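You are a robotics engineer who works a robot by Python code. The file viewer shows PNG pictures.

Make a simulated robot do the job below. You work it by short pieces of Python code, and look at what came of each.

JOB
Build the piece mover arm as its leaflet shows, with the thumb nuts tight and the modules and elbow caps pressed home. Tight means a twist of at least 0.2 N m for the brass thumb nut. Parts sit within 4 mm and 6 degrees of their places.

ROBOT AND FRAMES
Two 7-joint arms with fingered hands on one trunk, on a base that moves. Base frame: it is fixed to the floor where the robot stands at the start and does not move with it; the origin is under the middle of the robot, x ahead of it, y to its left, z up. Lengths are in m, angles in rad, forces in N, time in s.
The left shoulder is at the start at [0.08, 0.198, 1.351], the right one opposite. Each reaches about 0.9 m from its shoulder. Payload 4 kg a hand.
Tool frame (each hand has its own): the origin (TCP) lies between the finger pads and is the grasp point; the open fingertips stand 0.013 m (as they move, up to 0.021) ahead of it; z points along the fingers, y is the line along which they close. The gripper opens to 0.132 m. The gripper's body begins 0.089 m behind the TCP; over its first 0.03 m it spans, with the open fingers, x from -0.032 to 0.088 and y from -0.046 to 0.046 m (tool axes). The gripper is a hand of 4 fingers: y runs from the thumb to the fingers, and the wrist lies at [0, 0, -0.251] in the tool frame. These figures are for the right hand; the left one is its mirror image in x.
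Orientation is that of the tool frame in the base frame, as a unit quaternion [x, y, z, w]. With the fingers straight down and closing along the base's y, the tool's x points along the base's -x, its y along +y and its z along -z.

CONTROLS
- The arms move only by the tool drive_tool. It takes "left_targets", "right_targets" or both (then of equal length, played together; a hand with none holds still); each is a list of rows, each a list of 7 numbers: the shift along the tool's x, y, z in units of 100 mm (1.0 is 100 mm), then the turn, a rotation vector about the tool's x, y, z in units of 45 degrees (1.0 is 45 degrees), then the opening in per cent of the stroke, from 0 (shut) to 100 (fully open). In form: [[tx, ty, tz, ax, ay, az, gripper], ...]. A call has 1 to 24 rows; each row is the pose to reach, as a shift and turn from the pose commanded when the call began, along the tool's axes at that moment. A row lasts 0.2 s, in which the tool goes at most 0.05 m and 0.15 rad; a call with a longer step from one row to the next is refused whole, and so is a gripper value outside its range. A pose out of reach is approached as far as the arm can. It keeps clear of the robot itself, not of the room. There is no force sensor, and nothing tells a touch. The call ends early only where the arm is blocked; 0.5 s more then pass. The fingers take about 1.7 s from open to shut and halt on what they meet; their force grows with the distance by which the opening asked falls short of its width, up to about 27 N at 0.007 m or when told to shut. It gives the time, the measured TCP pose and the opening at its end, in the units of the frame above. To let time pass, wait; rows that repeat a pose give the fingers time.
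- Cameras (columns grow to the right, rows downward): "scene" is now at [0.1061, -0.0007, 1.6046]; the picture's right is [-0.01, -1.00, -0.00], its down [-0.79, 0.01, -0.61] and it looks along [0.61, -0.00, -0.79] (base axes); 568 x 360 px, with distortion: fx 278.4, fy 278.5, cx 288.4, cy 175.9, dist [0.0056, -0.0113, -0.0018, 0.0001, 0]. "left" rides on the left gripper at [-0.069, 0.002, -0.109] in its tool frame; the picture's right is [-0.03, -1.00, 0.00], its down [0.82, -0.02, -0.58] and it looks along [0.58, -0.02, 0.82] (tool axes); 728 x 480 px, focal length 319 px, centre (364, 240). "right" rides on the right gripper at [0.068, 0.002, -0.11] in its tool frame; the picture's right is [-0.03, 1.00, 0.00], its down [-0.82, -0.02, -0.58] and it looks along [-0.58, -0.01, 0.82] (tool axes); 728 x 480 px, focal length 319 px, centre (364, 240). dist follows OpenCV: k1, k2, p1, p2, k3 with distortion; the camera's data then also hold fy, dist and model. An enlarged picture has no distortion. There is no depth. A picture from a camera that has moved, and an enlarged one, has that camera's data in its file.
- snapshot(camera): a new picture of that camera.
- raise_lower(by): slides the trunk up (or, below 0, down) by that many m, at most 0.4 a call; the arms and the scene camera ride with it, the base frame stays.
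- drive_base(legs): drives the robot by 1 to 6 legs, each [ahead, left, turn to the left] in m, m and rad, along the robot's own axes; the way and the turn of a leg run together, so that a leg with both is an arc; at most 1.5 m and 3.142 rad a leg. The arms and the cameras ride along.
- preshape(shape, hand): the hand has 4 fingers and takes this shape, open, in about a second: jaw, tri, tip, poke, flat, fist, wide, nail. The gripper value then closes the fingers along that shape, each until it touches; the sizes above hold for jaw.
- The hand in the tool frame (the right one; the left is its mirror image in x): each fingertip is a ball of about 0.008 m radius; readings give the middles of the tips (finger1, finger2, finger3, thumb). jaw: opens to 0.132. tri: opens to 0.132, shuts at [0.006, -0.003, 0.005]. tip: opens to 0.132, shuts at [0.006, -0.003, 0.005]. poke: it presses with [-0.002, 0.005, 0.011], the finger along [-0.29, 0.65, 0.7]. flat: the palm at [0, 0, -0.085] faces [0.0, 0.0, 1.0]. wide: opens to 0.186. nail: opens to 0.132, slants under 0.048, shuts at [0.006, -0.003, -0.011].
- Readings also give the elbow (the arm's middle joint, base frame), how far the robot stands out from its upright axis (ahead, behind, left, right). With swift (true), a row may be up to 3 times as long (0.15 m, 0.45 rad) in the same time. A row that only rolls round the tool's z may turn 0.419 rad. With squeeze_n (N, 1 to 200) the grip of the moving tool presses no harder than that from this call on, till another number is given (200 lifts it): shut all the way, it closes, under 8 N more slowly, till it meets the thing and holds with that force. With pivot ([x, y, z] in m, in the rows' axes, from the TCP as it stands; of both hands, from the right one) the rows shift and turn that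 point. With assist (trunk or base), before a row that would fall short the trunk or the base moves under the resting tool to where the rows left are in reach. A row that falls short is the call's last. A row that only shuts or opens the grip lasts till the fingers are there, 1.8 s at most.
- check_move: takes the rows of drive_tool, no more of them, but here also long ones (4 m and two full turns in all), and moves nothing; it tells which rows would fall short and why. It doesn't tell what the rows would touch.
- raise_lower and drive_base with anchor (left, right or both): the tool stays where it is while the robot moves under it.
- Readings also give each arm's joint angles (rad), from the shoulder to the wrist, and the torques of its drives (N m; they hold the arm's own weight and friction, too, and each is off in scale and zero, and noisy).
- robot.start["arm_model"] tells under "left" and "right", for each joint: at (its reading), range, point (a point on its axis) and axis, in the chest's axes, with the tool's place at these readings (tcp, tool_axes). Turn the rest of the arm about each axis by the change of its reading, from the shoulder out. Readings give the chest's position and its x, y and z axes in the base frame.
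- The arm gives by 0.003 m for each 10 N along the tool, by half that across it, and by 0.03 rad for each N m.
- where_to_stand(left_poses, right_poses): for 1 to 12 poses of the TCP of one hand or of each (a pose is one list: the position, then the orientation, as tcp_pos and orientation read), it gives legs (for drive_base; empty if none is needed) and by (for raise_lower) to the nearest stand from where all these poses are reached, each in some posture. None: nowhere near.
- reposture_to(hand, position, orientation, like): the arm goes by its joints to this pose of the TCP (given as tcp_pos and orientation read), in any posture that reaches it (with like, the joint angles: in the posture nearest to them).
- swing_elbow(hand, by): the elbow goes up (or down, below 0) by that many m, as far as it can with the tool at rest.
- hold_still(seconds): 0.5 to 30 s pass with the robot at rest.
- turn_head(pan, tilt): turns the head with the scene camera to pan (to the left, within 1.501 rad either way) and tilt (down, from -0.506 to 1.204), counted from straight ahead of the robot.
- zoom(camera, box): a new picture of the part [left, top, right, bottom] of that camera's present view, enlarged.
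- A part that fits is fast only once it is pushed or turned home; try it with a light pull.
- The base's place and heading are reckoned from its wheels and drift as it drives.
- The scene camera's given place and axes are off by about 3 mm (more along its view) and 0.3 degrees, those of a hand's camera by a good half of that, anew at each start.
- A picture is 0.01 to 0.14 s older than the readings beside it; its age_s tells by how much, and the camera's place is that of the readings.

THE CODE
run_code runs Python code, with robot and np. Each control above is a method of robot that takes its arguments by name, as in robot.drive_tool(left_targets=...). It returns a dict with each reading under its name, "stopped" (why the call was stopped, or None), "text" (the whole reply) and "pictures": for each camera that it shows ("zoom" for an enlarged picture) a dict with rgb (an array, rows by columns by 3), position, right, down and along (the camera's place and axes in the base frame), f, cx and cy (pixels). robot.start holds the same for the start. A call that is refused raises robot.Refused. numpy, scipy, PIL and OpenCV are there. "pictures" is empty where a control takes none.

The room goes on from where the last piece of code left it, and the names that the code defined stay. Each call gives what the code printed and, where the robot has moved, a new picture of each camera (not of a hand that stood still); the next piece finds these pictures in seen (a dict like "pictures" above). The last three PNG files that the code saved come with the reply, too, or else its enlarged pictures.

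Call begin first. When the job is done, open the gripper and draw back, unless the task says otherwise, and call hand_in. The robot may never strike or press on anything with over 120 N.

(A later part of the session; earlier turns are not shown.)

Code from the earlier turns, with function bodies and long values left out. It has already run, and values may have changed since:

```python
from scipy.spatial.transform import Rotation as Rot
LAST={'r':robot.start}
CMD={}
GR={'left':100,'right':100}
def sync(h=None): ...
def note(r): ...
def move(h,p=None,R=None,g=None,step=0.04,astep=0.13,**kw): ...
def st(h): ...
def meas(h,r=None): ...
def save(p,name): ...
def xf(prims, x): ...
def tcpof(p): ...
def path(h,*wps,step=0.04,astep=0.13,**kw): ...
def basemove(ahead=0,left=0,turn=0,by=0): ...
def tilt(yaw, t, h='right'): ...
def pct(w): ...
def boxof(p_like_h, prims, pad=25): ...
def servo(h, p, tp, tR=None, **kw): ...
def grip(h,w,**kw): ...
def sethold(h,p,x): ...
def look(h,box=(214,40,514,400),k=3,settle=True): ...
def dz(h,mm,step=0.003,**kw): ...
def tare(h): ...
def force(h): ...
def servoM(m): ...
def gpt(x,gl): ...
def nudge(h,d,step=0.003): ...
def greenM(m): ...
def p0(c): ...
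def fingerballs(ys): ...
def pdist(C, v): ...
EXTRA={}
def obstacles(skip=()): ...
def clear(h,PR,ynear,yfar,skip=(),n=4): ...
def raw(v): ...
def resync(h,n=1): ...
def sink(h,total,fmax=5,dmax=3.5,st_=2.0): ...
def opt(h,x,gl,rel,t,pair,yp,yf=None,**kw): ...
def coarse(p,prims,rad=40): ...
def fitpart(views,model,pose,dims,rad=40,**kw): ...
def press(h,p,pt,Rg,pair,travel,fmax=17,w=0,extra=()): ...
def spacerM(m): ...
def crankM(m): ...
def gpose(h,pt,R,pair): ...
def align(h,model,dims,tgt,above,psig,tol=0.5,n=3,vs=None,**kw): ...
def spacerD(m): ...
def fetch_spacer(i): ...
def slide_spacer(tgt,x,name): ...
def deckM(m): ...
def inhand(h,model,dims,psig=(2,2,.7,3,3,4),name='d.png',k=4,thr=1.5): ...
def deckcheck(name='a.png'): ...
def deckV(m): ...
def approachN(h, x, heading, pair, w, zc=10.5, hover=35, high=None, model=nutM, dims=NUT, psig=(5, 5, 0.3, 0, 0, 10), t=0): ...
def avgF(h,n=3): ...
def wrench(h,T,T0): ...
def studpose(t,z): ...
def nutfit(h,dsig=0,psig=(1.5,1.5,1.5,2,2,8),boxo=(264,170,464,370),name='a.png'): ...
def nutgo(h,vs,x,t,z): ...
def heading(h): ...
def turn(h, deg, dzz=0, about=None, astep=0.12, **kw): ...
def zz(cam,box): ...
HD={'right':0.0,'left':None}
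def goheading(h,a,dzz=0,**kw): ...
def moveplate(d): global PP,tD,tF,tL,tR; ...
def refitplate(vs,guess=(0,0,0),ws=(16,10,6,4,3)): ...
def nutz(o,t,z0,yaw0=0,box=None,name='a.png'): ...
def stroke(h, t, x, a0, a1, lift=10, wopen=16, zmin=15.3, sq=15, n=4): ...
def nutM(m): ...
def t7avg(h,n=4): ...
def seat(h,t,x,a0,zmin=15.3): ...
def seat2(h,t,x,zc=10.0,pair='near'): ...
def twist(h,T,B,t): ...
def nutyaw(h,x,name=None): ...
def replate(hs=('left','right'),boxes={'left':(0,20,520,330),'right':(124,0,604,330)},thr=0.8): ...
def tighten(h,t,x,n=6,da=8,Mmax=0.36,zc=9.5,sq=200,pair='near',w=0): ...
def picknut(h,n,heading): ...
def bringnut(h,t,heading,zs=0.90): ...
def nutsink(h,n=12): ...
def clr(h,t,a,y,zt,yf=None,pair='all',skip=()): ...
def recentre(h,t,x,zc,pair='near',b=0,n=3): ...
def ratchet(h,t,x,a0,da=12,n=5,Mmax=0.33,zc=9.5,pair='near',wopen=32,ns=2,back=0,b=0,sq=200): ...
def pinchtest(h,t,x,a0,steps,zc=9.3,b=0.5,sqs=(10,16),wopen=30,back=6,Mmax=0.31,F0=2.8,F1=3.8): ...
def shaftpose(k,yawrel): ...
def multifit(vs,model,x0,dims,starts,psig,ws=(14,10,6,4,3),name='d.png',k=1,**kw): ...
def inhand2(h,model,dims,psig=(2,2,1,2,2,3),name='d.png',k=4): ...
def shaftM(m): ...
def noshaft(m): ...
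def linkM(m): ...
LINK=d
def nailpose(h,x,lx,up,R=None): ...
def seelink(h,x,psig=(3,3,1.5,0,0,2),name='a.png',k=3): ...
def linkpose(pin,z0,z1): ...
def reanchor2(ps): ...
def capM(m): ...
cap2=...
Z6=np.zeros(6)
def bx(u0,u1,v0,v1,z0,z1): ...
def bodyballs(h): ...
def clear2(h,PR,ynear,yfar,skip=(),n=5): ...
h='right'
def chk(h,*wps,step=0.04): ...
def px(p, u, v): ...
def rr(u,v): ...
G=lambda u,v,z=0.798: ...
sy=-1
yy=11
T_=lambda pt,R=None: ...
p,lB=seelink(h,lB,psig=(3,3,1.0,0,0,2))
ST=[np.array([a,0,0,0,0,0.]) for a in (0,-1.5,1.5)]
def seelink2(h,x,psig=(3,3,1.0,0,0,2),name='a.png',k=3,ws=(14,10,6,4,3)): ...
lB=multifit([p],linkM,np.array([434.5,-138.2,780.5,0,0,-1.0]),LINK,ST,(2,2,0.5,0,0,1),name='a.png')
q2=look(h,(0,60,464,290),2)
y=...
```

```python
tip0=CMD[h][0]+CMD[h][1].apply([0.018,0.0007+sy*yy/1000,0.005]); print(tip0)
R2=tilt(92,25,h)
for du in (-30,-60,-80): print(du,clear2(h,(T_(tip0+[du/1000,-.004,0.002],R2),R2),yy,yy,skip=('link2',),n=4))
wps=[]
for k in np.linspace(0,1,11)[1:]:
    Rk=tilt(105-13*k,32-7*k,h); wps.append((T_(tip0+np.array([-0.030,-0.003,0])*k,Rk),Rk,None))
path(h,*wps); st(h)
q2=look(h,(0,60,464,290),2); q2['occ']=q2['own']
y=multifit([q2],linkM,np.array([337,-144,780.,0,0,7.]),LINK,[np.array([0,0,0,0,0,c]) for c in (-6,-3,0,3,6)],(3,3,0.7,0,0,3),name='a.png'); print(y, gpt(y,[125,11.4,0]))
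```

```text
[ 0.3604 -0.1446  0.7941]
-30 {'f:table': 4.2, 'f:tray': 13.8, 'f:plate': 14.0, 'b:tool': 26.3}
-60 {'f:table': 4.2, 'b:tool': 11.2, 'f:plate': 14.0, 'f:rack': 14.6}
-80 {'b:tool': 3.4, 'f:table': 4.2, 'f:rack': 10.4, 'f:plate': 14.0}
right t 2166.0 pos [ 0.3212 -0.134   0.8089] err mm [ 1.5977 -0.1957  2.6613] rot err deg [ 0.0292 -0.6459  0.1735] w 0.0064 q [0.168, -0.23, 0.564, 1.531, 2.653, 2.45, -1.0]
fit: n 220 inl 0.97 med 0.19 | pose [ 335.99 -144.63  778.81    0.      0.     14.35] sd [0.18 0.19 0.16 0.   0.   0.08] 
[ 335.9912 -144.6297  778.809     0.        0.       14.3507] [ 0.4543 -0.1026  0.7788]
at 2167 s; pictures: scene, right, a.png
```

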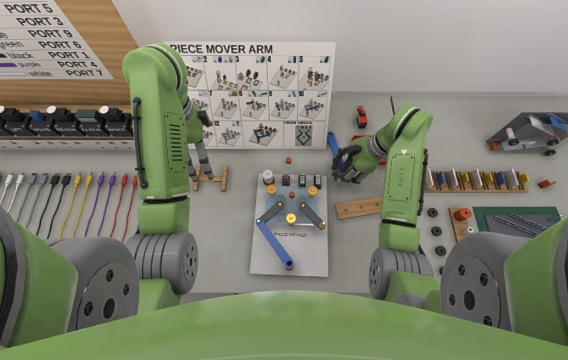

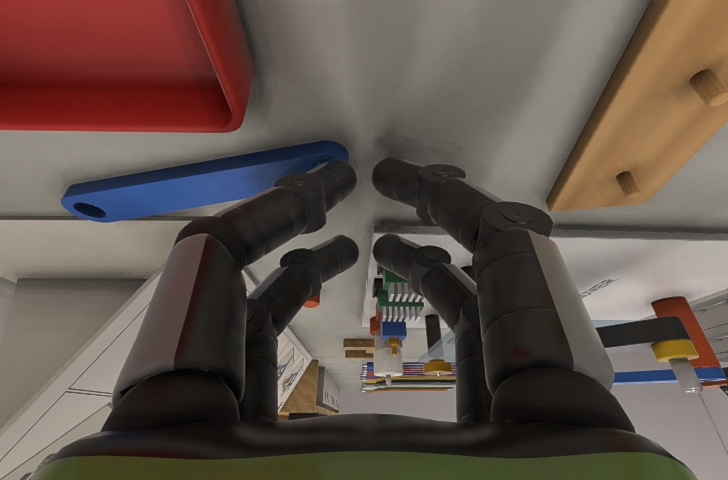

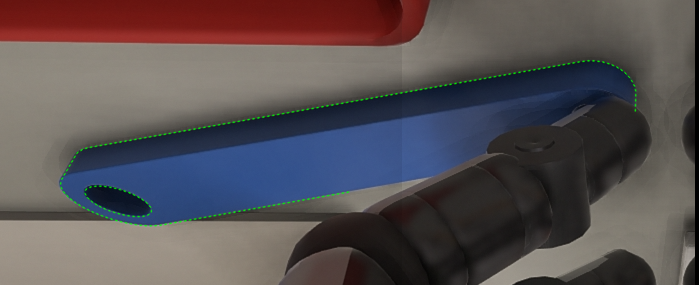

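```python
tip0=CMD[h][0]+CMD[h][1].apply([0.018,0.0007+sy*yy/1000,0.005])
R2=tilt(96,18,h); print(clear2(h,(T_(tip0+[-0.043,.002,0.002],R2),R2),yy,yy,skip=('link2',),n=4))
wps=[]
for k in np.linspace(0,1,15)[1:]:
    Rk=tilt(92+4*k,25-7*k,h); wps.append((T_(tip0+np.array([-0.043,0.002,0.0003])*k,Rk),Rk,None))
path(h,*wps); st(h)
dz(h,8,tol=0.02); move(h,CMD[h][0]+[0.03,0,0.035],step=0.01)
lB=np.array([293,-143,780.,0,0,14.]); p=look(h,boxof(h,xf(linkM(LINK),lB),30),2); p['occ']=p['own']
lB=multifit([p],linkM,lB,LINK,[np.array([0,0,0,0,0,c]) for c in (-9,-6,-3,0,3,6,9)],(3,3,0.7,0,0,3),name='a.png'); print(lB, gpt(lB,[125,11.4,0]))
```

```text
{'f:table': 4.3, 'b:tool': 11.2, 'f:plate': 14.0, 'f:rack': 14.8}
Traceback (most recent call last):
  File "code229", line 7, in <module>
    path(h,*wps); st(h)
    ~~~~^^^^^^^^
  File "code26", line 16, in path
    def path(h,*wps,step=0.04,astep=0.13,**kw): return run(h,path_rows(h,wps,step,astep),**kw)
                                                       ~~~^^^^^^^^^^^^^^^^^^^^^^^^^^^^^^^^^^^^
  File "code51", line 12, in run
    if not kw.pop('near',False): guard(h,poses)
                                 ~~~~~^^^^^^^^^
  File "code51", line 9, in guard
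    if d<np.interp(out,[-0.3,0.1],[0.30,0.345]): raise Bad('too near the shoulder %.3f %.2f'%(d,out))
                                                 ^^^^^^^^^^^^^^^^^^^^^^^^^^^^^^^^^^^^^^^^^^^^^^^^^^^^
Bad: too near the shoulder 0.314 0.08
at 2167 s; pictures: none, as the robot has not moved
```

```python
dz(h,8,tol=0.02); move(h,CMD[h][0]+[0.02,-0.01,0.07],step=0.015)
lB=np.array([336,-144.6,781.3,0,0,14.3]); EXTRA['link2']=(linkM,LINK,lB)
c2=np.r_[cap2[:3],0,0,0.]
print(cap2)
for hd in (0,-15,15,-30):
  for t in (18,24,30):
    Rg=tilt(hd,t,h); P=gpose(h,c2[:3]/1000+[0,0,0.0105],Rg,'near'); print(hd,t,clear2(h,(P,Rg),22,22,skip=('cap2',),n=4))
```

```text
[ 559.9827 -216.6895  781.3054    0.        0.        0.    ]
0 18 {'f:table': -0.0, 'f:wall': 9.8, 'f:burnt': 22.1, 'b:wall': 29.6}
0 24 {'f:table': -0.1, 'f:wall': 10.6, 'f:burnt': 21.1, 'b:burnt': 28.5}
0 30 {'f:table': -0.1, 'f:wall': 11.8, 'f:burnt': 19.8, 'b:burnt': 27.6}
-15 18 {'f:table': -0.0, 'f:wall': 4.1, 'f:burnt': 21.7, 'b:burnt': 28.8}
-15 24 {'f:table': -0.1, 'f:wall': 6.4, 'f:burnt': 17.6, 'b:burnt': 27.2}
-15 30 {'f:table': -0.1, 'f:wall': 7.5, 'f:burnt': 13.9, 'b:burnt': 25.4}
15 18 {'f:table': -0.0, 'f:wall': 3.8, 'f:burnt': 15.0, 'b:wall': 28.6}
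15 24 {'f:table': -0.1, 'f:wall': 6.0, 'f:burnt': 14.1, 'b:burnt': 27.2}
15 30 {'f:table': -0.1, 'f:wall': 7.1, 'f:burnt': 12.5, 'b:burnt': 26.7}
-30 18 {'f:wall': -1.5, 'f:table': -0.0, 'f:burnt': 12.6, 'b:wall': 26.7}
-30 24 {'f:table': -0.1, 'f:wall': 1.0, 'f:burnt': 13.5, 'b:leaflet': 18.8}
-30 30 {'f:table': -0.1, 'f:wall': 3.7, 'f:burnt': 12.3, 'b:leaflet': 16.4}
at 2169 s; pictures: scene, right
```

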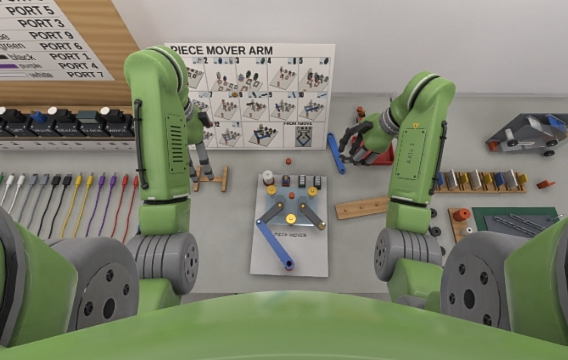

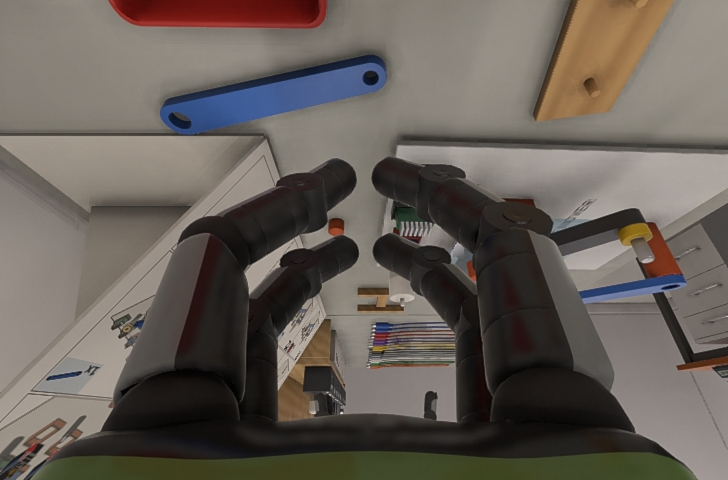

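```python
move(h,[0.40,-0.16,0.91],tilt(96,20,h),step=0.02)
basemove(ahead=-0.09)
qs=reanchor2([look('left',(164,100,664,420),2),look('right',(364,60,728,380),3,settle=False)]); sync(); st('right')
p=look(h,boxof(h,xf(linkM(LINK),lB),30),3); p['occ']=p['own']
lB=multifit([p],linkM,lB,LINK,ST,(3,3,0.7,0,0,3),name='a.png'); print(lB)
```

```text
base in T [-0.2027  0.0088  0.    ] 0.26667410800707714 chest z 1.312
fit: n 764 inl 0.89 med 0.43 |   cam left corr [ 2.52  1.17  0.13  0.11  0.02 -0.06] sd [0.63 0.47 0.45 0.08 0.1  0.06]
fit: n 556 inl 0.50 med 0.47 |   cam right corr [-2.13  2.56  1.69  0.04 -0.26 -0.1 ] sd [0.46 0.65 0.51 0.12 0.09 0.04]
shift [[ 2.6637 -0.3047  0.4464]] [[0.1067 0.0407 0.0571]]
right t 2173.2 pos [ 0.3128 -0.1598  0.9101] err mm [0. 0. 0.] rot err deg [0. 0. 0.] w 0.0048 q [0.148, -0.056, 0.939, 1.077, 2.37, 2.702, -1.236]
fit: n 325 inl 1.00 med 0.19 | pose [ 336.71 -144.31  780.37    0.      0.     14.14] sd [0.1  0.15 0.2  0.   0.   0.05] 
[ 336.7124 -144.3129  780.3744    0.        0.       14.1355]
at 2174 s; pictures: scene, right, left, a.png
```

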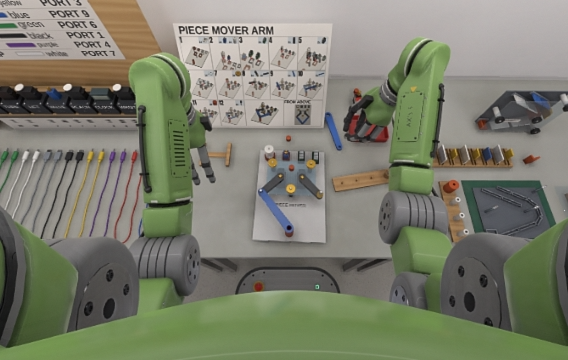

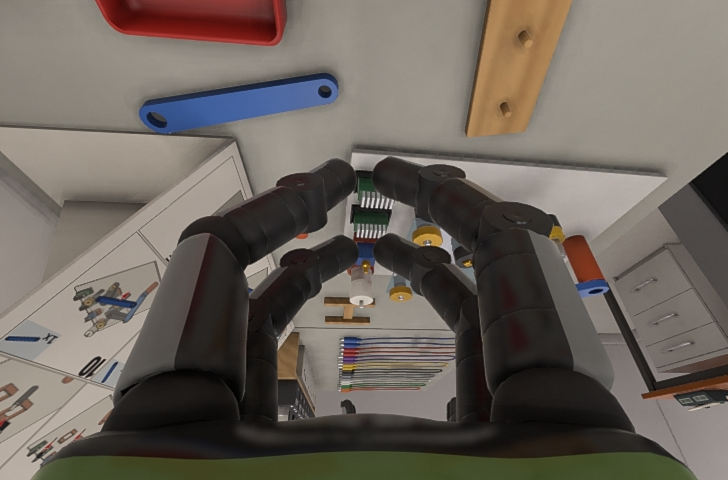

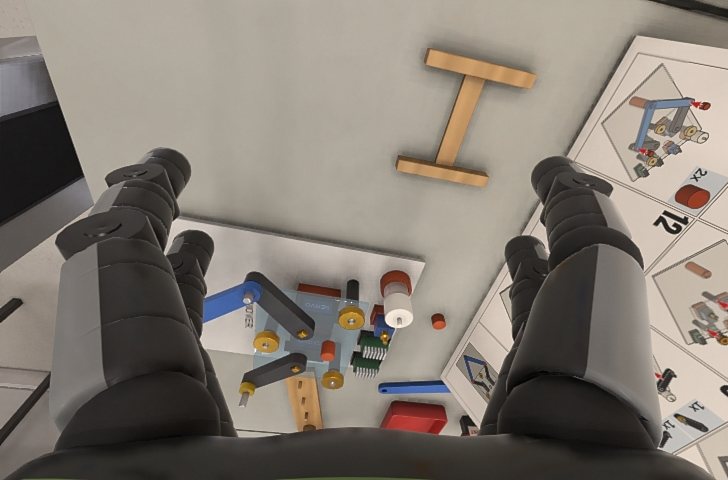

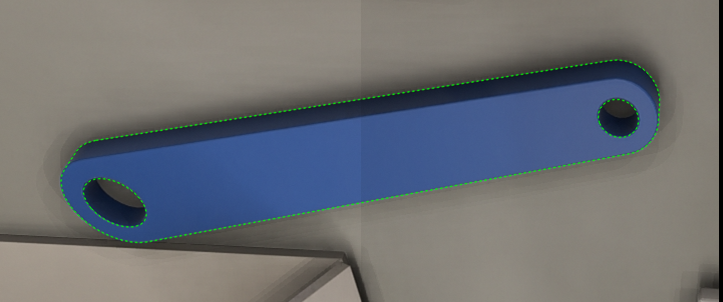

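```python
grip(h,6); Rg=tilt(96,19,h)
hole=np.r_[lB[:2]/1000+[0,-0.0006],0.797]
move(h,T_(hole+[0,-0.004,0.03]),Rg,step=0.02); note(robot.hold_still(seconds=0.5))
p,lB=seelink2(h,lB,psig=(2,2,0.3,0,0,1)); hole=np.r_[lB[:2]/1000+[-0.0005,-0.001],0.797]
servo(h,p,T_(hole+[0,0,0.004]),Rg,step=0.005); note(robot.hold_still(seconds=0.6)); tare(h); st(h)
dz(h,-1.5)
for i in range(9):
    dz(h,-1.0); note(robot.hold_still(seconds=0.5)); F=force(h); e=(meas(h)[0]-CMD[h][0])*1000; print(i,F.round(1),e.round(1),round(meas(h)[0][2]*1000,1))
    if F[2]>3.3 and i>1: break
nudge(h,[-25,0,0],step=0.003); print(force(h).round(1))
q2=look(h,(0,60,464,290),2); save(q2,'b.png')
```

```text
fit: n 438 inl 0.97 med 0.26 | pose [ 336.87 -144.56  779.37    0.      0.     14.02] sd [0.07 0.09 0.1  0.   0.   0.03] 
right t 2179.7 pos [ 0.3233 -0.1324  0.8108] err mm [-1.3827 -1.1702 -1.3468] rot err deg [ 0.2429 -0.1444 -0.1078] w 0.0048 q [0.073, 0.073, 0.559, 1.124, 2.667, 2.255, -0.908]
0 [ 0.  -0.2 -0.2] [-0.2 -1.5 -1.2] 808.4
1 [-0.3 -0.4  0.3] [ 0.5 -1.4  0.1] 808.7
2 [-0.2 -0.2  0.1] [-0.8 -0.6  0.1] 807.7
3 [-0.2 -0.5  0.9] [-0.9 -0.7  0.6] 807.2
4 [ 0.5 -1.1  2.7] [-0.4 -2.8  1.2] 806.8
5 [0.5 0.4 4.1] [ 0.1 -2.1  2.3] 806.9
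[ 1.9 -0.2  5.8]
at 2189 s; pictures: scene, right, a.png, b.png
```

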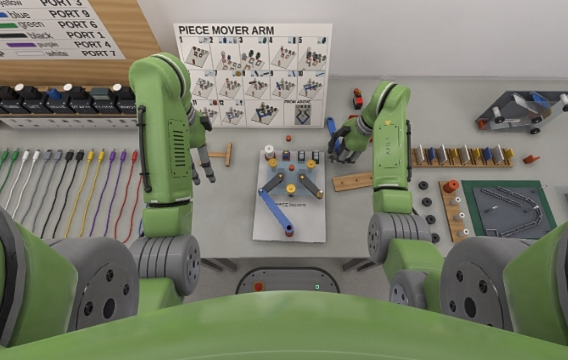

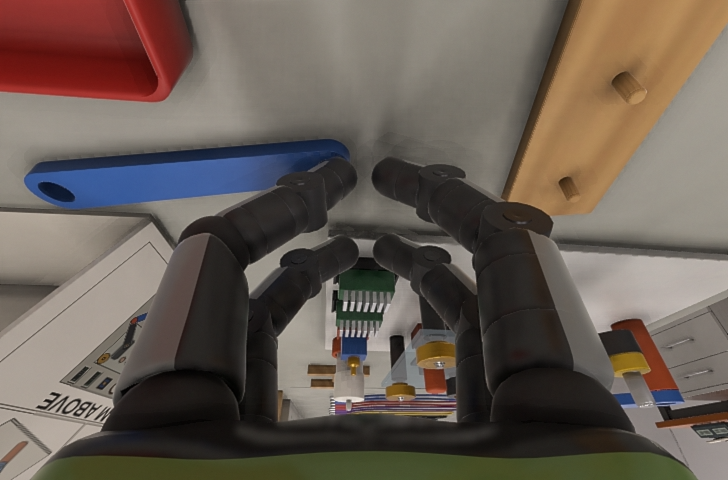

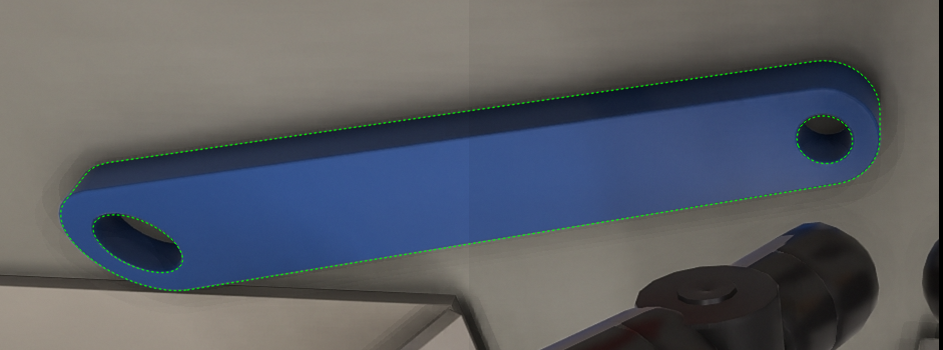

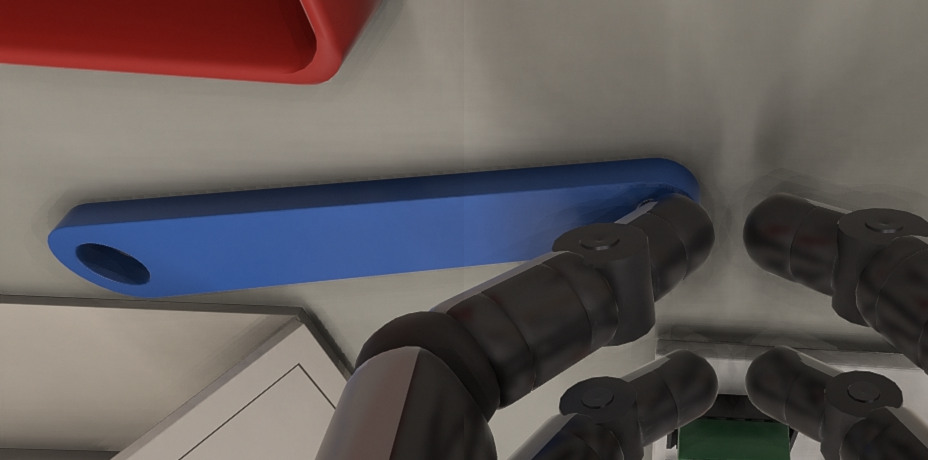

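```python
print(clear2(h,(CMD[h][0]+[-0.026,0,0.002],CMD[h][1]),yy,yy,skip=('link2',),n=4))
nudge(h,[-26,0,0],step=0.003); dz(h,8,tol=0.02); move(h,CMD[h][0]+[0.05,0,0.04],step=0.012)
lB=np.array([289,-146,780.,0,0,11.]); p=look(h,boxof(h,xf(linkM(LINK),lB),30),2); p['occ']=p['own']
lB=multifit([p],linkM,lB,LINK,[np.array([0,0,0,0,0,c]) for c in (-9,-6,-3,0,3,6)],(3,3,0.7,0,0,3),name='a.png'); print(lB, gpt(lB,[125,11.4,0]))
```

```text
{'f:table': 4.2, 'b:tool': 9.7, 'f:rack': 13.8, 'f:plate': 14.5}
fit: n 295 inl 1.00 med 0.26 | pose [ 289.52 -143.69  779.74    0.      0.      7.57] sd [0.1  0.14 0.18 0.   0.   0.06] 
[ 289.5209 -143.6872  779.7366    0.        0.        7.5693] [ 0.4119 -0.1159  0.7797]
at 2195 s; pictures: scene, right, a.png
```

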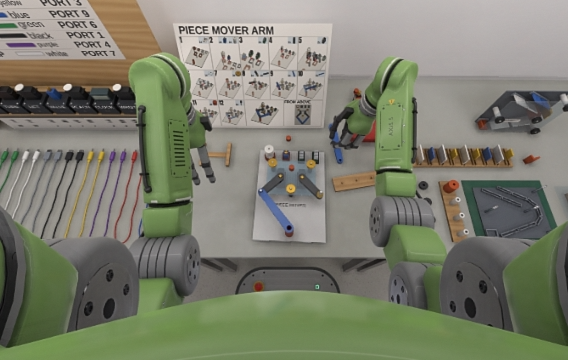

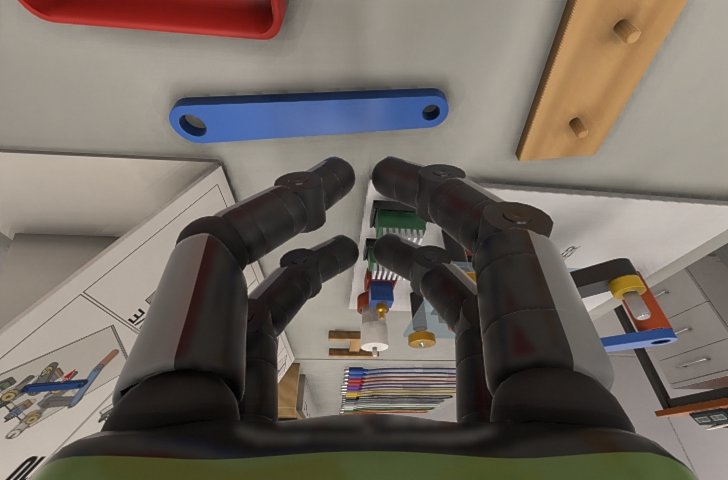

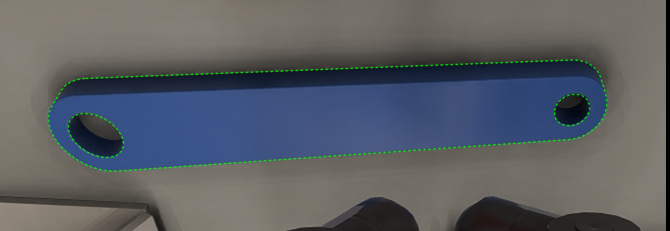

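```python
lB[2]=781.3; EXTRA['link2']=(linkM,LINK,lB.copy())
for hd,t,ro in [(90,20,0),(90,20,10),(90,20,18),(75,20,10),(60,22,0)]:
    R=Rot.from_euler('y',-ro,degrees=True)*tilt(hd,t,h)
    print(hd,t,ro,R.apply([0,0,1]).round(2),[clear2(h,(gpose(h,[0.387,v,0.793],R,'near'),R),5,5,skip=('link2',),n=3) for v in (-0.107,-0.139)])
def nailballs(w):
    C=[];Rr=[]; y=8+w/2
    t=np.array([y,-11.]); d=np.array([y+21,-16.]); m=np.array([y+37,-38.]); b=np.array([29,-90])
    for x in (18,-18):
        for s in (1,-1):
            for a,c,r0,r1,n in((t,d,8,8.8,6),(d,m,8.8,9.5,9),(m,b,9.5,10.5,10)):
                for k in np.linspace(0,1,n): q=a+(c-a)*k; C.append([x,s*q[0],q[1]]); Rr.append(r0+(r1-r0)*k)
    return np.array(C),np.array(Rr)
def clearN(h,PR,w,skip=(),n=4):
    C,Rr=nailballs(w); C=PR[0]*1000+PR[1].apply(C)
    d={k:min((pdist(C,v*1000)-Rr).min() for v in vs) for k,vs in obstacles(skip).items() if vs}
    return {k:round(float(v),1) for k,v in sorted(d.items(),key=lambda a:a[1])[:n]}
for x in ([290,-137,781.3,0,0,-12],[290,-140,781.3,0,0,-10],lB):
    for lx in (35,42,48): print(x,lx,clearN(h,nailpose(h,np.array(x,float),lx,-1.5),30,skip=('link2',),n=3))
```

```text
90 20 0 [ 0.    0.34 -0.94] [{'f:table': 1.1, 'f:leaflet': 4.1, 'f:plate': 28.1}, {'f:table': 1.1, 'f:leaflet': 10.3, 'f:tray': 16.0}]
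90 20 10 [ 0.16  0.34 -0.93] [{'f:table': 0.4, 'f:leaflet': 10.0, 'f:plate': 22.9}, {'f:table': 0.4, 'f:tray': 12.7, 'f:leaflet': 13.7}]
90 20 18 [ 0.29  0.34 -0.89] [{'f:table': 0.1, 'f:leaflet': 12.2, 'f:G2': 17.8}, {'f:table': 0.1, 'f:tray': 12.7, 'f:leaflet': 15.7}]
75 20 10 [ 0.25  0.33 -0.91] [{'f:table': 0.4, 'f:leaflet': 5.9, 'f:plate': 21.1}, {'f:table': 0.4, 'f:leaflet': 12.8, 'f:tray': 14.1}]
60 22 0 [ 0.19  0.32 -0.93] [{'f:leaflet': -3.8, 'f:table': 1.1, 'f:tray': 24.1}, {'f:table': 1.1, 'f:tray': 8.9, 'f:leaflet': 9.9}]
[290, -137, 781.3, 0, 0, -12] 35 {'plate': -3.2, 'G2': 6.4, 'g2': 6.7}
[290, -137, 781.3, 0, 0, -12] 42 {'plate': 0.8, 'tray': 5.8, 'g2': 11.2}
[290, -137, 781.3, 0, 0, -12] 48 {'tray': -0.2, 'plate': 6.2, 'g2': 13.6}
[290, -140, 781.3, 0, 0, -10] 35 {'plate': -2.0, 'G2': 6.4, 'g2': 7.8}
[290, -140, 781.3, 0, 0, -10] 42 {'plate': 0.9, 'tray': 4.3, 'g2': 11.6}
[290, -140, 781.3, 0, 0, -10] 48 {'tray': -1.7, 'plate': 5.7, 'g2': 13.3}
[ 289.5209 -143.6872  781.3       0.        0.        7.5693] 35 {'plate': -2.9, 'tray': -1.0, 'G2': 0.3}
[ 289.5209 -143.6872  781.3       0.        0.        7.5693] 42 {'tray': -7.8, 'plate': -3.4, 'G2': -0.9}
[ 289.5209 -143.6872  781.3       0.        0.        7.5693] 48 {'tray': -13.2, 'plate': -3.7, 'G2': 0.5}
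at 2195 s; pictures: none, as the robot has not moved
```

```python
xe=np.array([292,-119,781.3,0,0,-20.5])
def cage(x,lx=34,up=10.3): R=tilt(x[5],0,h); return gpose(h,gpt(x,[lx,0,up]),R,'all'),R
for k in (0,.33,.66,1):
    x=lB+(xe-lB)*k; print(k,clear2(h,cage(x),22 if k else 25,22 if k else 25,skip=('link2',),n=4),gpt(x,[125,-11.4,0]).round(3))
for lx in (48,55,62): print(lx,clearN(h,nailpose(h,xe,lx,-1.5),31,skip=('link2',),n=3))
```

```text
0 {'f:table': 0.6, 'f:tray': 1.1, 'f:plate': 8.6, 'f:G2': 13.0} [ 0.415 -0.139  0.781]
0.33 {'f:table': 0.6, 'f:plate': 6.3, 'f:tray': 6.3, 'f:G2': 12.7} [ 0.415 -0.151  0.781]
0.66 {'f:table': 0.6, 'f:plate': 3.0, 'f:g2': 9.9, 'f:G2': 10.6} [ 0.412 -0.162  0.781]
1 {'f:plate': -0.1, 'f:table': 0.6, 'f:g2': 8.3, 'f:G2': 10.9} [ 0.405 -0.173  0.781]
48 {'tray': 6.7, 'plate': 8.3, 'g2': 14.4}
55 {'tray': -0.2, 'plate': 14.3, 'g2': 18.6}
62 {'tray': -6.8, 'leaflet': 17.8, 'plate': 18.5}
at 2195 s; pictures: none, as the robot has not moved
```

```python
xe=np.array([290,-123,781.3,0,0,-19.])
for k in (0,.5,1):
    x=lB+(xe-lB)*k; print(k,clear2(h,cage(x,30),20 if k else 22.5,20 if k else 22.5,skip=('link2',),n=4),gpt(x,[125,-11.4,0]).round(3))
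for lx in (44,47,50): print(lx,clearN(h,nailpose(h,xe,lx,-1.5),30,skip=('link2',),n=3))
P,R=cage(lB,30); path(h,(CMD[h][0]*[1,1,0]+[0,0,0.885],None,pct(29)),([P[0],P[1],0.885],R,None),step=0.03); HD['right']=8
move(h,P+[0,0,0.035],step=0.015); note(robot.hold_still(seconds=0.8))
p,lB=seelink2(h,lB,psig=(2,2,0.5,0,0,1)); lB[2]=781.3-0.0; print(clear2(h,cage(lB,30),22.5,22.5,skip=('link2',),n=4)); st(h)
```

```text
0 {'f:table': 0.6, 'f:tray': 5.4, 'f:plate': 10.3, 'f:G2': 12.5} [ 0.415 -0.139  0.781]
0.5 {'f:table': 0.6, 'f:plate': 6.7, 'f:G2': 12.5, 'f:g2': 13.5} [ 0.413 -0.157  0.781]
1 {'f:table': 0.6, 'f:plate': 2.5, 'f:g2': 9.2, 'f:G2': 9.8} [ 0.404 -0.174  0.781]
44 {'plate': 3.0, 'tray': 10.6, 'g2': 11.7}
47 {'plate': 5.9, 'tray': 7.6, 'g2': 13.2}
50 {'tray': 4.6, 'plate': 8.9, 'g2': 13.5}
fit: n 354 inl 0.87 med 0.27 | pose [ 289.79 -142.93  780.88    0.      0.      7.74] sd [0.09 0.04 0.31 0.   0.   0.04] 
{'f:table': 0.6, 'f:tray': 5.1, 'f:plate': 9.8, 'f:G2': 12.5}
right t 2200.8 pos [ 0.3203 -0.1406  0.8317] err mm [ 0.9638 -0.1674  0.1   ] rot err deg [-0.1132 -0.0177  0.0887] w 0.0265 q [-0.096, 0.117, 0.419, 1.37, 2.196, 2.447, 0.602]
at 2201 s; pictures: scene, right, a.png
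```

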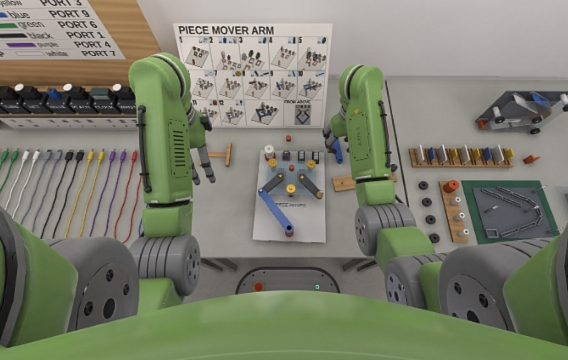

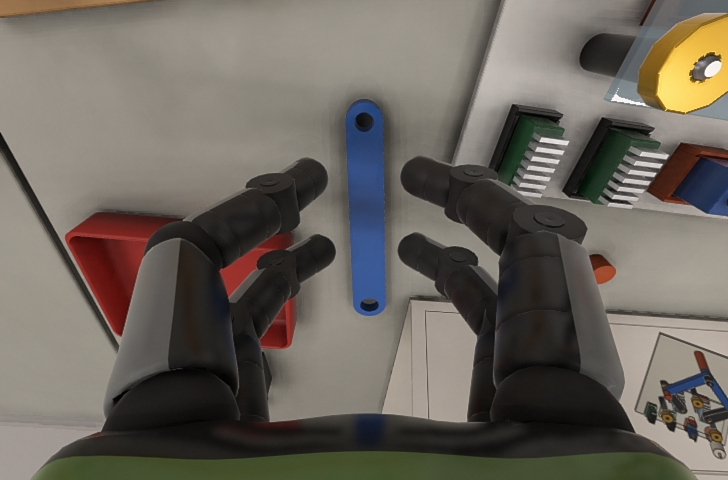

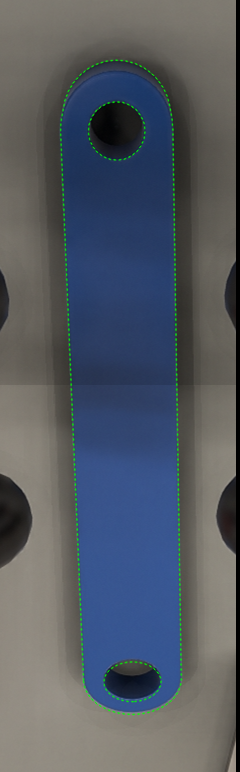

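```python
P,R=cage(lB,30,10.3); servo(h,p,P+[0,0,0.008],R,step=0.008); note(robot.hold_still(seconds=0.6)); tare(h); sink(h,8,fmax=2,dmax=2.5)
print(grip(h,22.5)); st(h)
off=CMD[h][0]-cage(lB,30)[0]; print(off*1000)
wps=[]
for k in np.linspace(0,1,13)[1:]:
    P,R=cage(lB+(xe-lB)*k,30); wps.append((P+off,R,None))
path(h,*wps); note(robot.hold_still(seconds=0.6)); print(force(h).round(1)); print(grip(h,27))
dz(h,40,step=0.008)
p=look(h,boxof(h,xf(linkM(LINK),xe),30),3); p['occ']=p['own']
lB=multifit([p],linkM,xe,LINK,[np.array([0,0,0,0,0,c]) for c in (-3,0,3,6)],(3,3,0.7,0,0,3),name='a.png'); print(lB); lB[2]=781.3
for lx in (44,47,50): print(lx,clearN(h,nailpose(h,lB,lx,-1.5),30,skip=('link2',),n=3))
```

```text
2.0:lag0.2,F-1.0  4.0:lag0.7,F0.4  6.0:lag-1.7,F-0.4  8.0:lag0.4,F0.9  
0.023
right t 2207.3 pos [ 0.3181 -0.1414  0.7973] err mm [-0.8847 -1.4041  0.5341] rot err deg [-0.1167 -0.009   0.0007] w 0.023 q [-0.096, 0.136, 0.321, 1.356, 2.309, 2.283, 0.717]
[-0.6056 -0.4025  0.1659]
[-0.4 -0.8  1.2]
0.0267
fit: n 344 inl 0.32 med 0.49 | pose [ 288.11 -129.93  781.11    0.      0.    -19.38] sd [0.1  0.08 0.35 0.   0.   0.09] 
[ 288.1124 -129.9327  781.1123    0.        0.      -19.3833]
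44 {'plate': 4.0, 'tray': 10.6, 'G2': 13.6}
47 {'plate': 6.8, 'tray': 7.6, 'g2': 12.9}
50 {'tray': 4.7, 'plate': 9.7, 'g2': 13.6}
at 2214 s; pictures: scene, right, a.png
```

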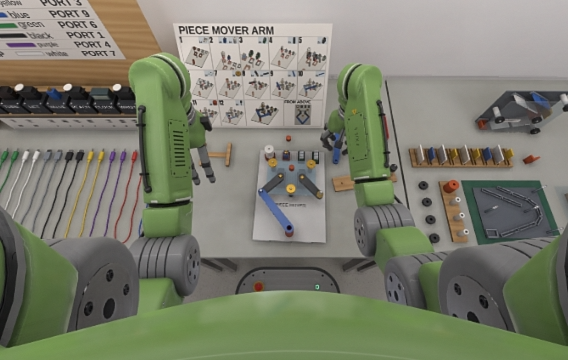

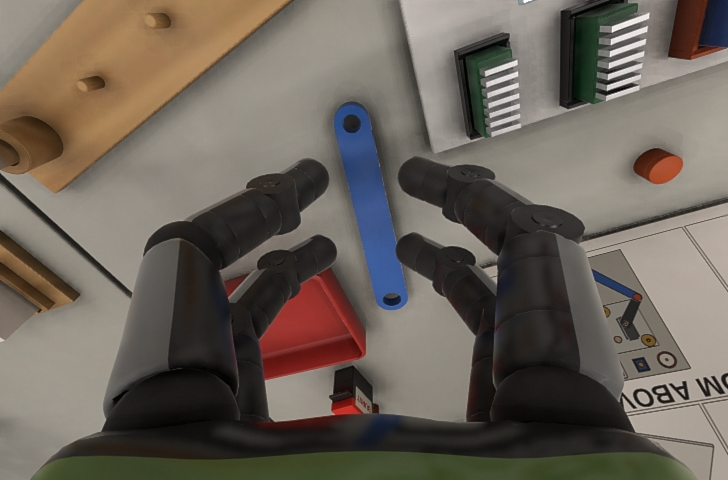

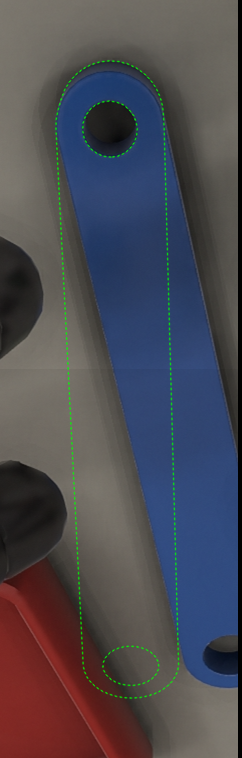

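```python
x0=np.array([288,-130,781.3,0,0,-8.]); p=look(h,boxof(h,xf(linkM(LINK),x0),30),3); p['occ']=p['own']
lB=multifit([p],linkM,x0,LINK,[np.array([0,0,0,0,0,c]) for c in (-3,0,3)],(3,3,0.7,0,0,3),name='a.png'); print(lB); lB[2]=781.3
for lx in (41,44,47,50): print(lx,clearN(h,nailpose(h,lB,lx,-1.5),30,skip=('link2',),n=3))
```

```text
fit: n 334 inl 0.98 med 0.27 | pose [ 288.26 -130.07  780.19    0.      0.     -8.34] sd [0.08 0.05 0.16 0.   0.   0.04] 
[ 288.2649 -130.0686  780.1935    0.        0.       -8.3448]
41 {'plate': -4.4, 'g2': 1.7, 'G2': 3.0}
44 {'plate': -2.7, 'g2': 4.0, 'tray': 4.3}
47 {'plate': -0.2, 'tray': 1.3, 'g2': 6.6}
50 {'tray': -1.7, 'plate': 2.5, 'g2': 9.2}
at 2215 s; pictures: scene, a.png
```

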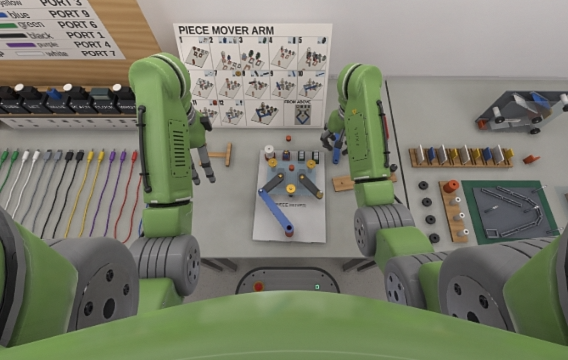

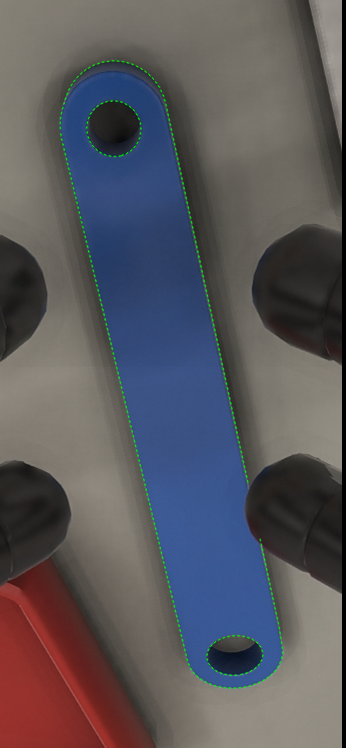

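```python
xs_=lB.copy(); xs_[5]=-10; xs_[1]+=0.8; xe2=np.array([293.5,-118.5,781.3,0,0,-30.])
for k in (0,.5,1): print(k,clear2(h,cage(xs_+(xe2-xs_)*k,31),19.5 if k else 22,19.5 if k else 22,skip=('link2',),n=4))
P,R=cage(xs_,31,10.3); grip(h,29); servo(h,p,P+[0,0,0.025],R,step=0.008); note(robot.hold_still(seconds=0.6))
p,y=seelink2(h,lB,psig=(2,2,0.5,0,0,1)); sh=np.r_[y[:2]-lB[:2],0]/1000
servo(h,p,P+sh+[0,0,0.008],R,step=0.008); note(robot.hold_still(seconds=0.6)); tare(h); sink(h,8,fmax=2,dmax=2.5)
print(grip(h,22.5)); off=CMD[h][0]-P; print(off*1000)
wps=[]
for k in np.linspace(0,1,11)[1:]:
    P,R=cage(xs_+(xe2-xs_)*k,31); wps.append((P+off,R,None))
path(h,*wps); note(robot.hold_still(seconds=0.6)); print(force(h).round(1))
x0=np.array([290,-124,781.3,0,0,-19.]); P,R=cage(x0,31); move(h,P+off,R,step=0.003,astep=0.05); print(grip(h,27))
dz(h,45,step=0.008)
p=look(h,boxof(h,xf(linkM(LINK),x0),30),3); p['occ']=p['own']
lB=multifit([p],linkM,x0,LINK,[np.array([0,0,0,0,0,c]) for c in (-3,0,3)],(3,3,0.7,0,0,3),name='a.png'); print(lB); lB[2]=781.3
for lx in (44,47,50): print(lx,clearN(h,nailpose(h,lB,lx,-1.5),30,skip=('link2',),n=3))
```

```text
0 {'f:table': 0.6, 'f:plate': 3.9, 'f:G2': 9.1, 'f:g2': 10.7}
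0.5 {'f:table': 0.6, 'f:plate': 3.9, 'f:g2': 11.3, 'f:G2': 12.7}
1 {'f:table': 0.6, 'f:plate': 2.9, 'f:g2': 12.8, 'f:G2': 13.6}
fit: n 366 inl 0.85 med 0.27 | pose [ 288.42 -129.71  781.22    0.      0.     -8.38] sd [0.09 0.04 0.25 0.   0.   0.04] 
2.0:lag0.4,F1.3  4.0:lag0.5,F1.3  6.0:lag0.5,F2.0  8.0:lag0.7,F0.9  
0.0222
[ 1.1061  0.3783 -0.1954]
[-0.   0.1  1.2]
0.0275
fit: n 343 inl 0.98 med 0.29 | pose [ 290.52 -122.65  780.31    0.      0.    -20.58] sd [0.08 0.05 0.17 0.   0.   0.04] 
[ 290.516  -122.6534  780.3102    0.        0.      -20.5777]
44 {'plate': 4.3, 'tray': 11.0, 'g2': 13.1}
47 {'plate': 7.2, 'tray': 8.0, 'g2': 13.7}
50 {'tray': 5.0, 'plate': 10.2, 'g2': 14.2}
at 2232 s; pictures: scene, right, a.png
```

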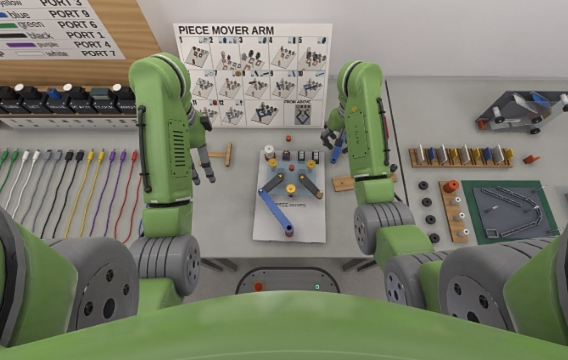

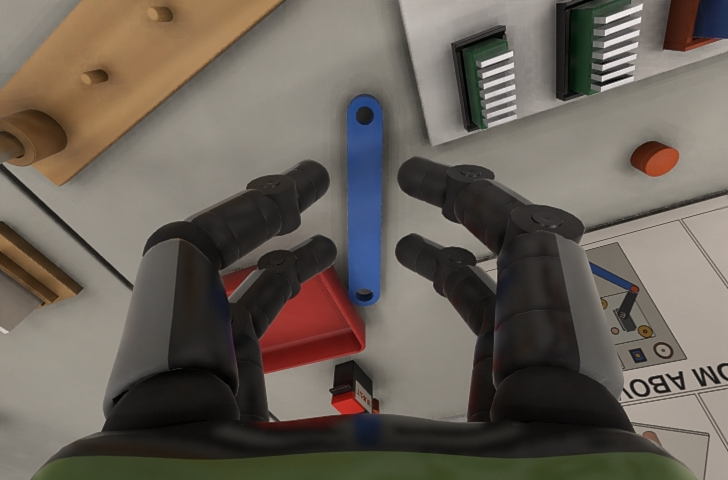

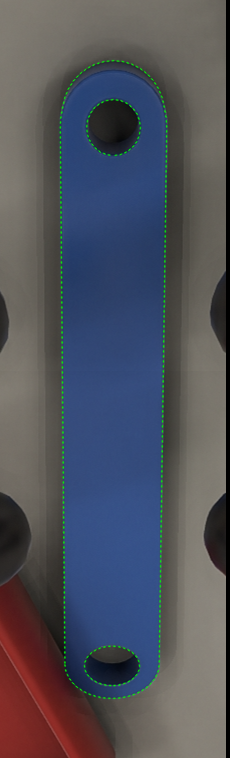

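```python
EXTRA['link2']=(linkM,LINK,lB.copy())
dz(h,45,step=0.015); note(robot.preshape(shape='nail',hand=h)); GR[h]=100; sync(h); print(grip(h,31))
P,R=nailpose(h,lB,47,38); move(h,P,R,step=0.015); note(robot.hold_still(seconds=0.6)); print(np.array(LAST['r']['right_fingertips'])*1000)
p,x1=seelink2(h,lB,psig=(2,2,1.0,0,0,1)); P,R=nailpose(h,x1,47,18); servo(h,p,P,R,step=0.008); note(robot.hold_still(seconds=0.6))
p,x2=seelink2(h,x1,psig=(2,2,1.0,0,0,1)); print((nailpose(h,x2,47,18)[0]-tcpof(p)[0])*1000)
```

```text
0.0319
[[ 18.3  23.7 -10.6]
 [-17.6  23.6 -11.4]
 [-18.6 -22.8 -10.9]
 [ 17.7 -23.1 -10.6]]
fit: n 413 inl 0.88 med 0.31 | pose [ 289.19 -122.29  781.08    0.      0.    -20.54] sd [0.08 0.04 0.13 0.   0.   0.04] 
fit: n 445 inl 0.86 med 0.34 | pose [ 288.15 -122.1   781.68    0.      0.    -20.56] sd [0.09 0.05 0.12 0.   0.   0.04] 
[-0.7775  0.1055  0.5591]
at 2242 s; pictures: scene, right, a.png
```

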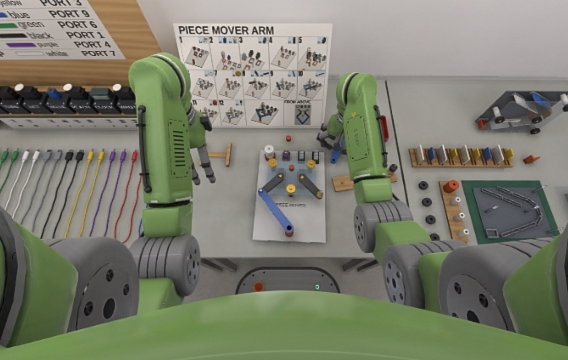

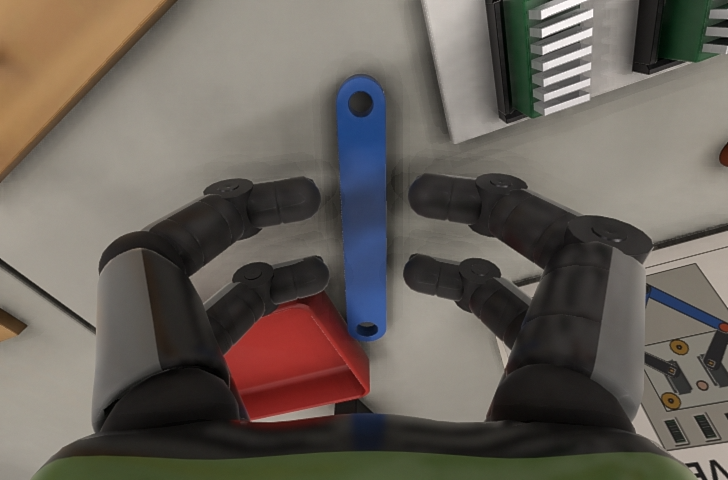

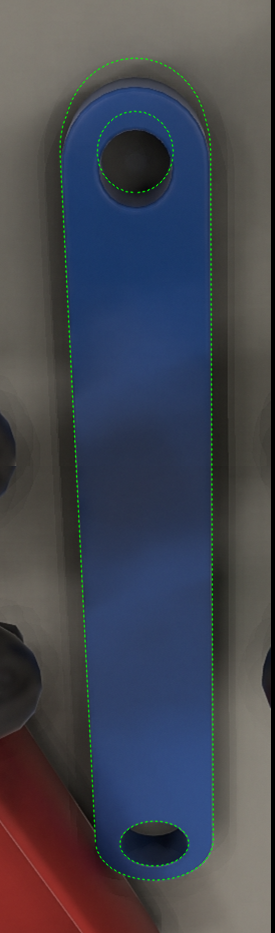

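```python
x2=multifit([p],linkM,np.r_[gpt(x2,[2,0,0])[:2]*1000,780.5,0,0,x2[5]],LINK,[Z6],(0.6,0.6,0.5,0,0,0.5),name='b.png',ws=(8,6,4,3)); print(x2)
P,R=nailpose(h,x2,47,3); print(clearN(h,nailpose(h,x2,47,-1.5),31,skip=('link2',),n=3)); servo(h,p,P,R,step=0.005); note(robot.hold_still(seconds=0.8)); tare(h)
for i in range(9):
    dz(h,-1.0); note(robot.hold_still(seconds=0.5)); F=force(h); e=(meas(h)[0]-CMD[h][0])*1000; print(i,F.round(1),e.round(1),round(meas(h)[0][2]*1000,1))
    if F[2]>2.2 and i>1: break
```

```text
fit: n 436 inl 0.78 med 0.47 | pose [ 290.19 -123.03  780.08    0.      0.    -20.52] sd [0.05 0.04 0.1  0.   0.   0.03] 
[ 290.1852 -123.0277  780.0754    0.        0.      -20.5195]
{'plate': 6.8, 'tray': 8.2, 'g2': 13.5}
0 [ 0.3  0.2 -1.2] [-2.  -0.8  0.4] 781.6
1 [ 0.   0.2 -0.8] [-1.2 -0.6 -0.1] 780.1
2 [-0.1  0.  -0.7] [-0.9 -0.5  0.9] 780.1
3 [ 0.3  0.3 -1. ] [-0.4 -0.5 -0.3] 777.9
4 [-0.2 -0.3  0.2] [ 0.9 -0.5  1.3] 778.5
5 [ 0.4 -0.1  0.7] [ 0.9 -0.4  2.2] 778.4
6 [-1.6 -0.1  4.7] [ 1.2 -0.3  3.1] 778.3
at 2251 s; pictures: scene, right, b.png
```

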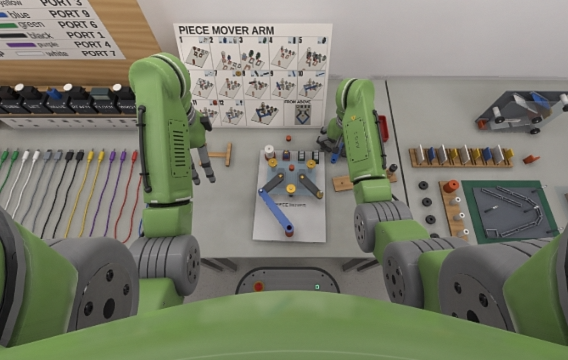

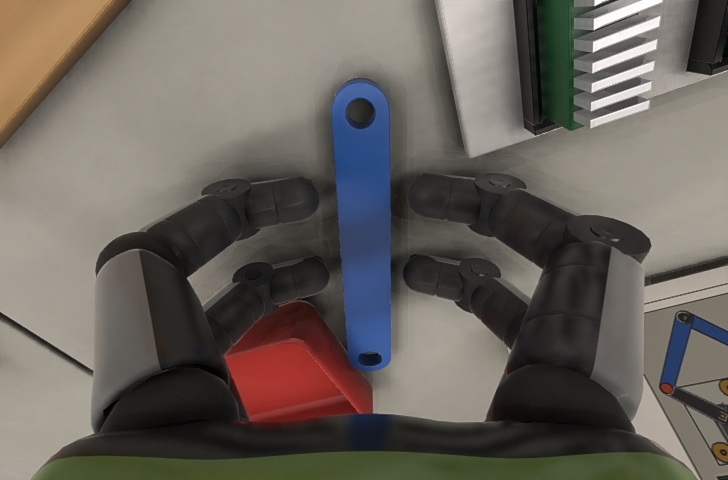

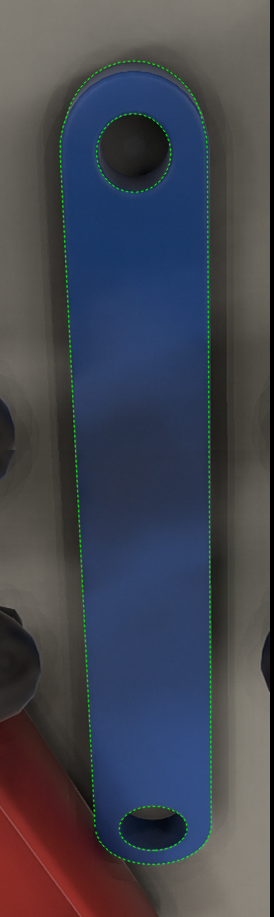

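```python
dz(h,1.7); print(grip(h,0,squeeze_n=5)); note(robot.hold_still(seconds=1.0)); dz(h,9,step=0.003); note(robot.hold_still(seconds=1.0)); print(LAST['r']['right_grip_width'])
x0=x2+[0,0,7.5,0,0,0]; p,y=seelink2(h,x0,psig=(2,2,2,2,2,1.5)); sethold(h,p,y)
note(robot.hold_still(seconds=3)); p,y2=seelink2(h,y,psig=(2,2,2,2,2,1.5)); print(y2-y, LAST['r']['right_grip_width'])
```

```text
0.0173
0.0176
fit: n 430 inl 0.96 med 0.31 | pose [ 289.29 -123.68  789.7     0.39    0.47  -19.55] sd [0.05 0.06 0.23 0.41 0.17 0.02] 
in hand mm [47.385  -1.0512 -5.0244] axis [-0.0114 -0.0047 -0.9999]
fit: n 429 inl 0.97 med 0.32 | pose [ 289.34 -123.55  789.82    0.31    0.63  -19.72] sd [0.05 0.06 0.23 0.4  0.17 0.02] 
[ 0.0497  0.1301  0.1205 -0.0759  0.1594 -0.164 ] 0.0176
at 2261 s; pictures: scene, right, a.png
```

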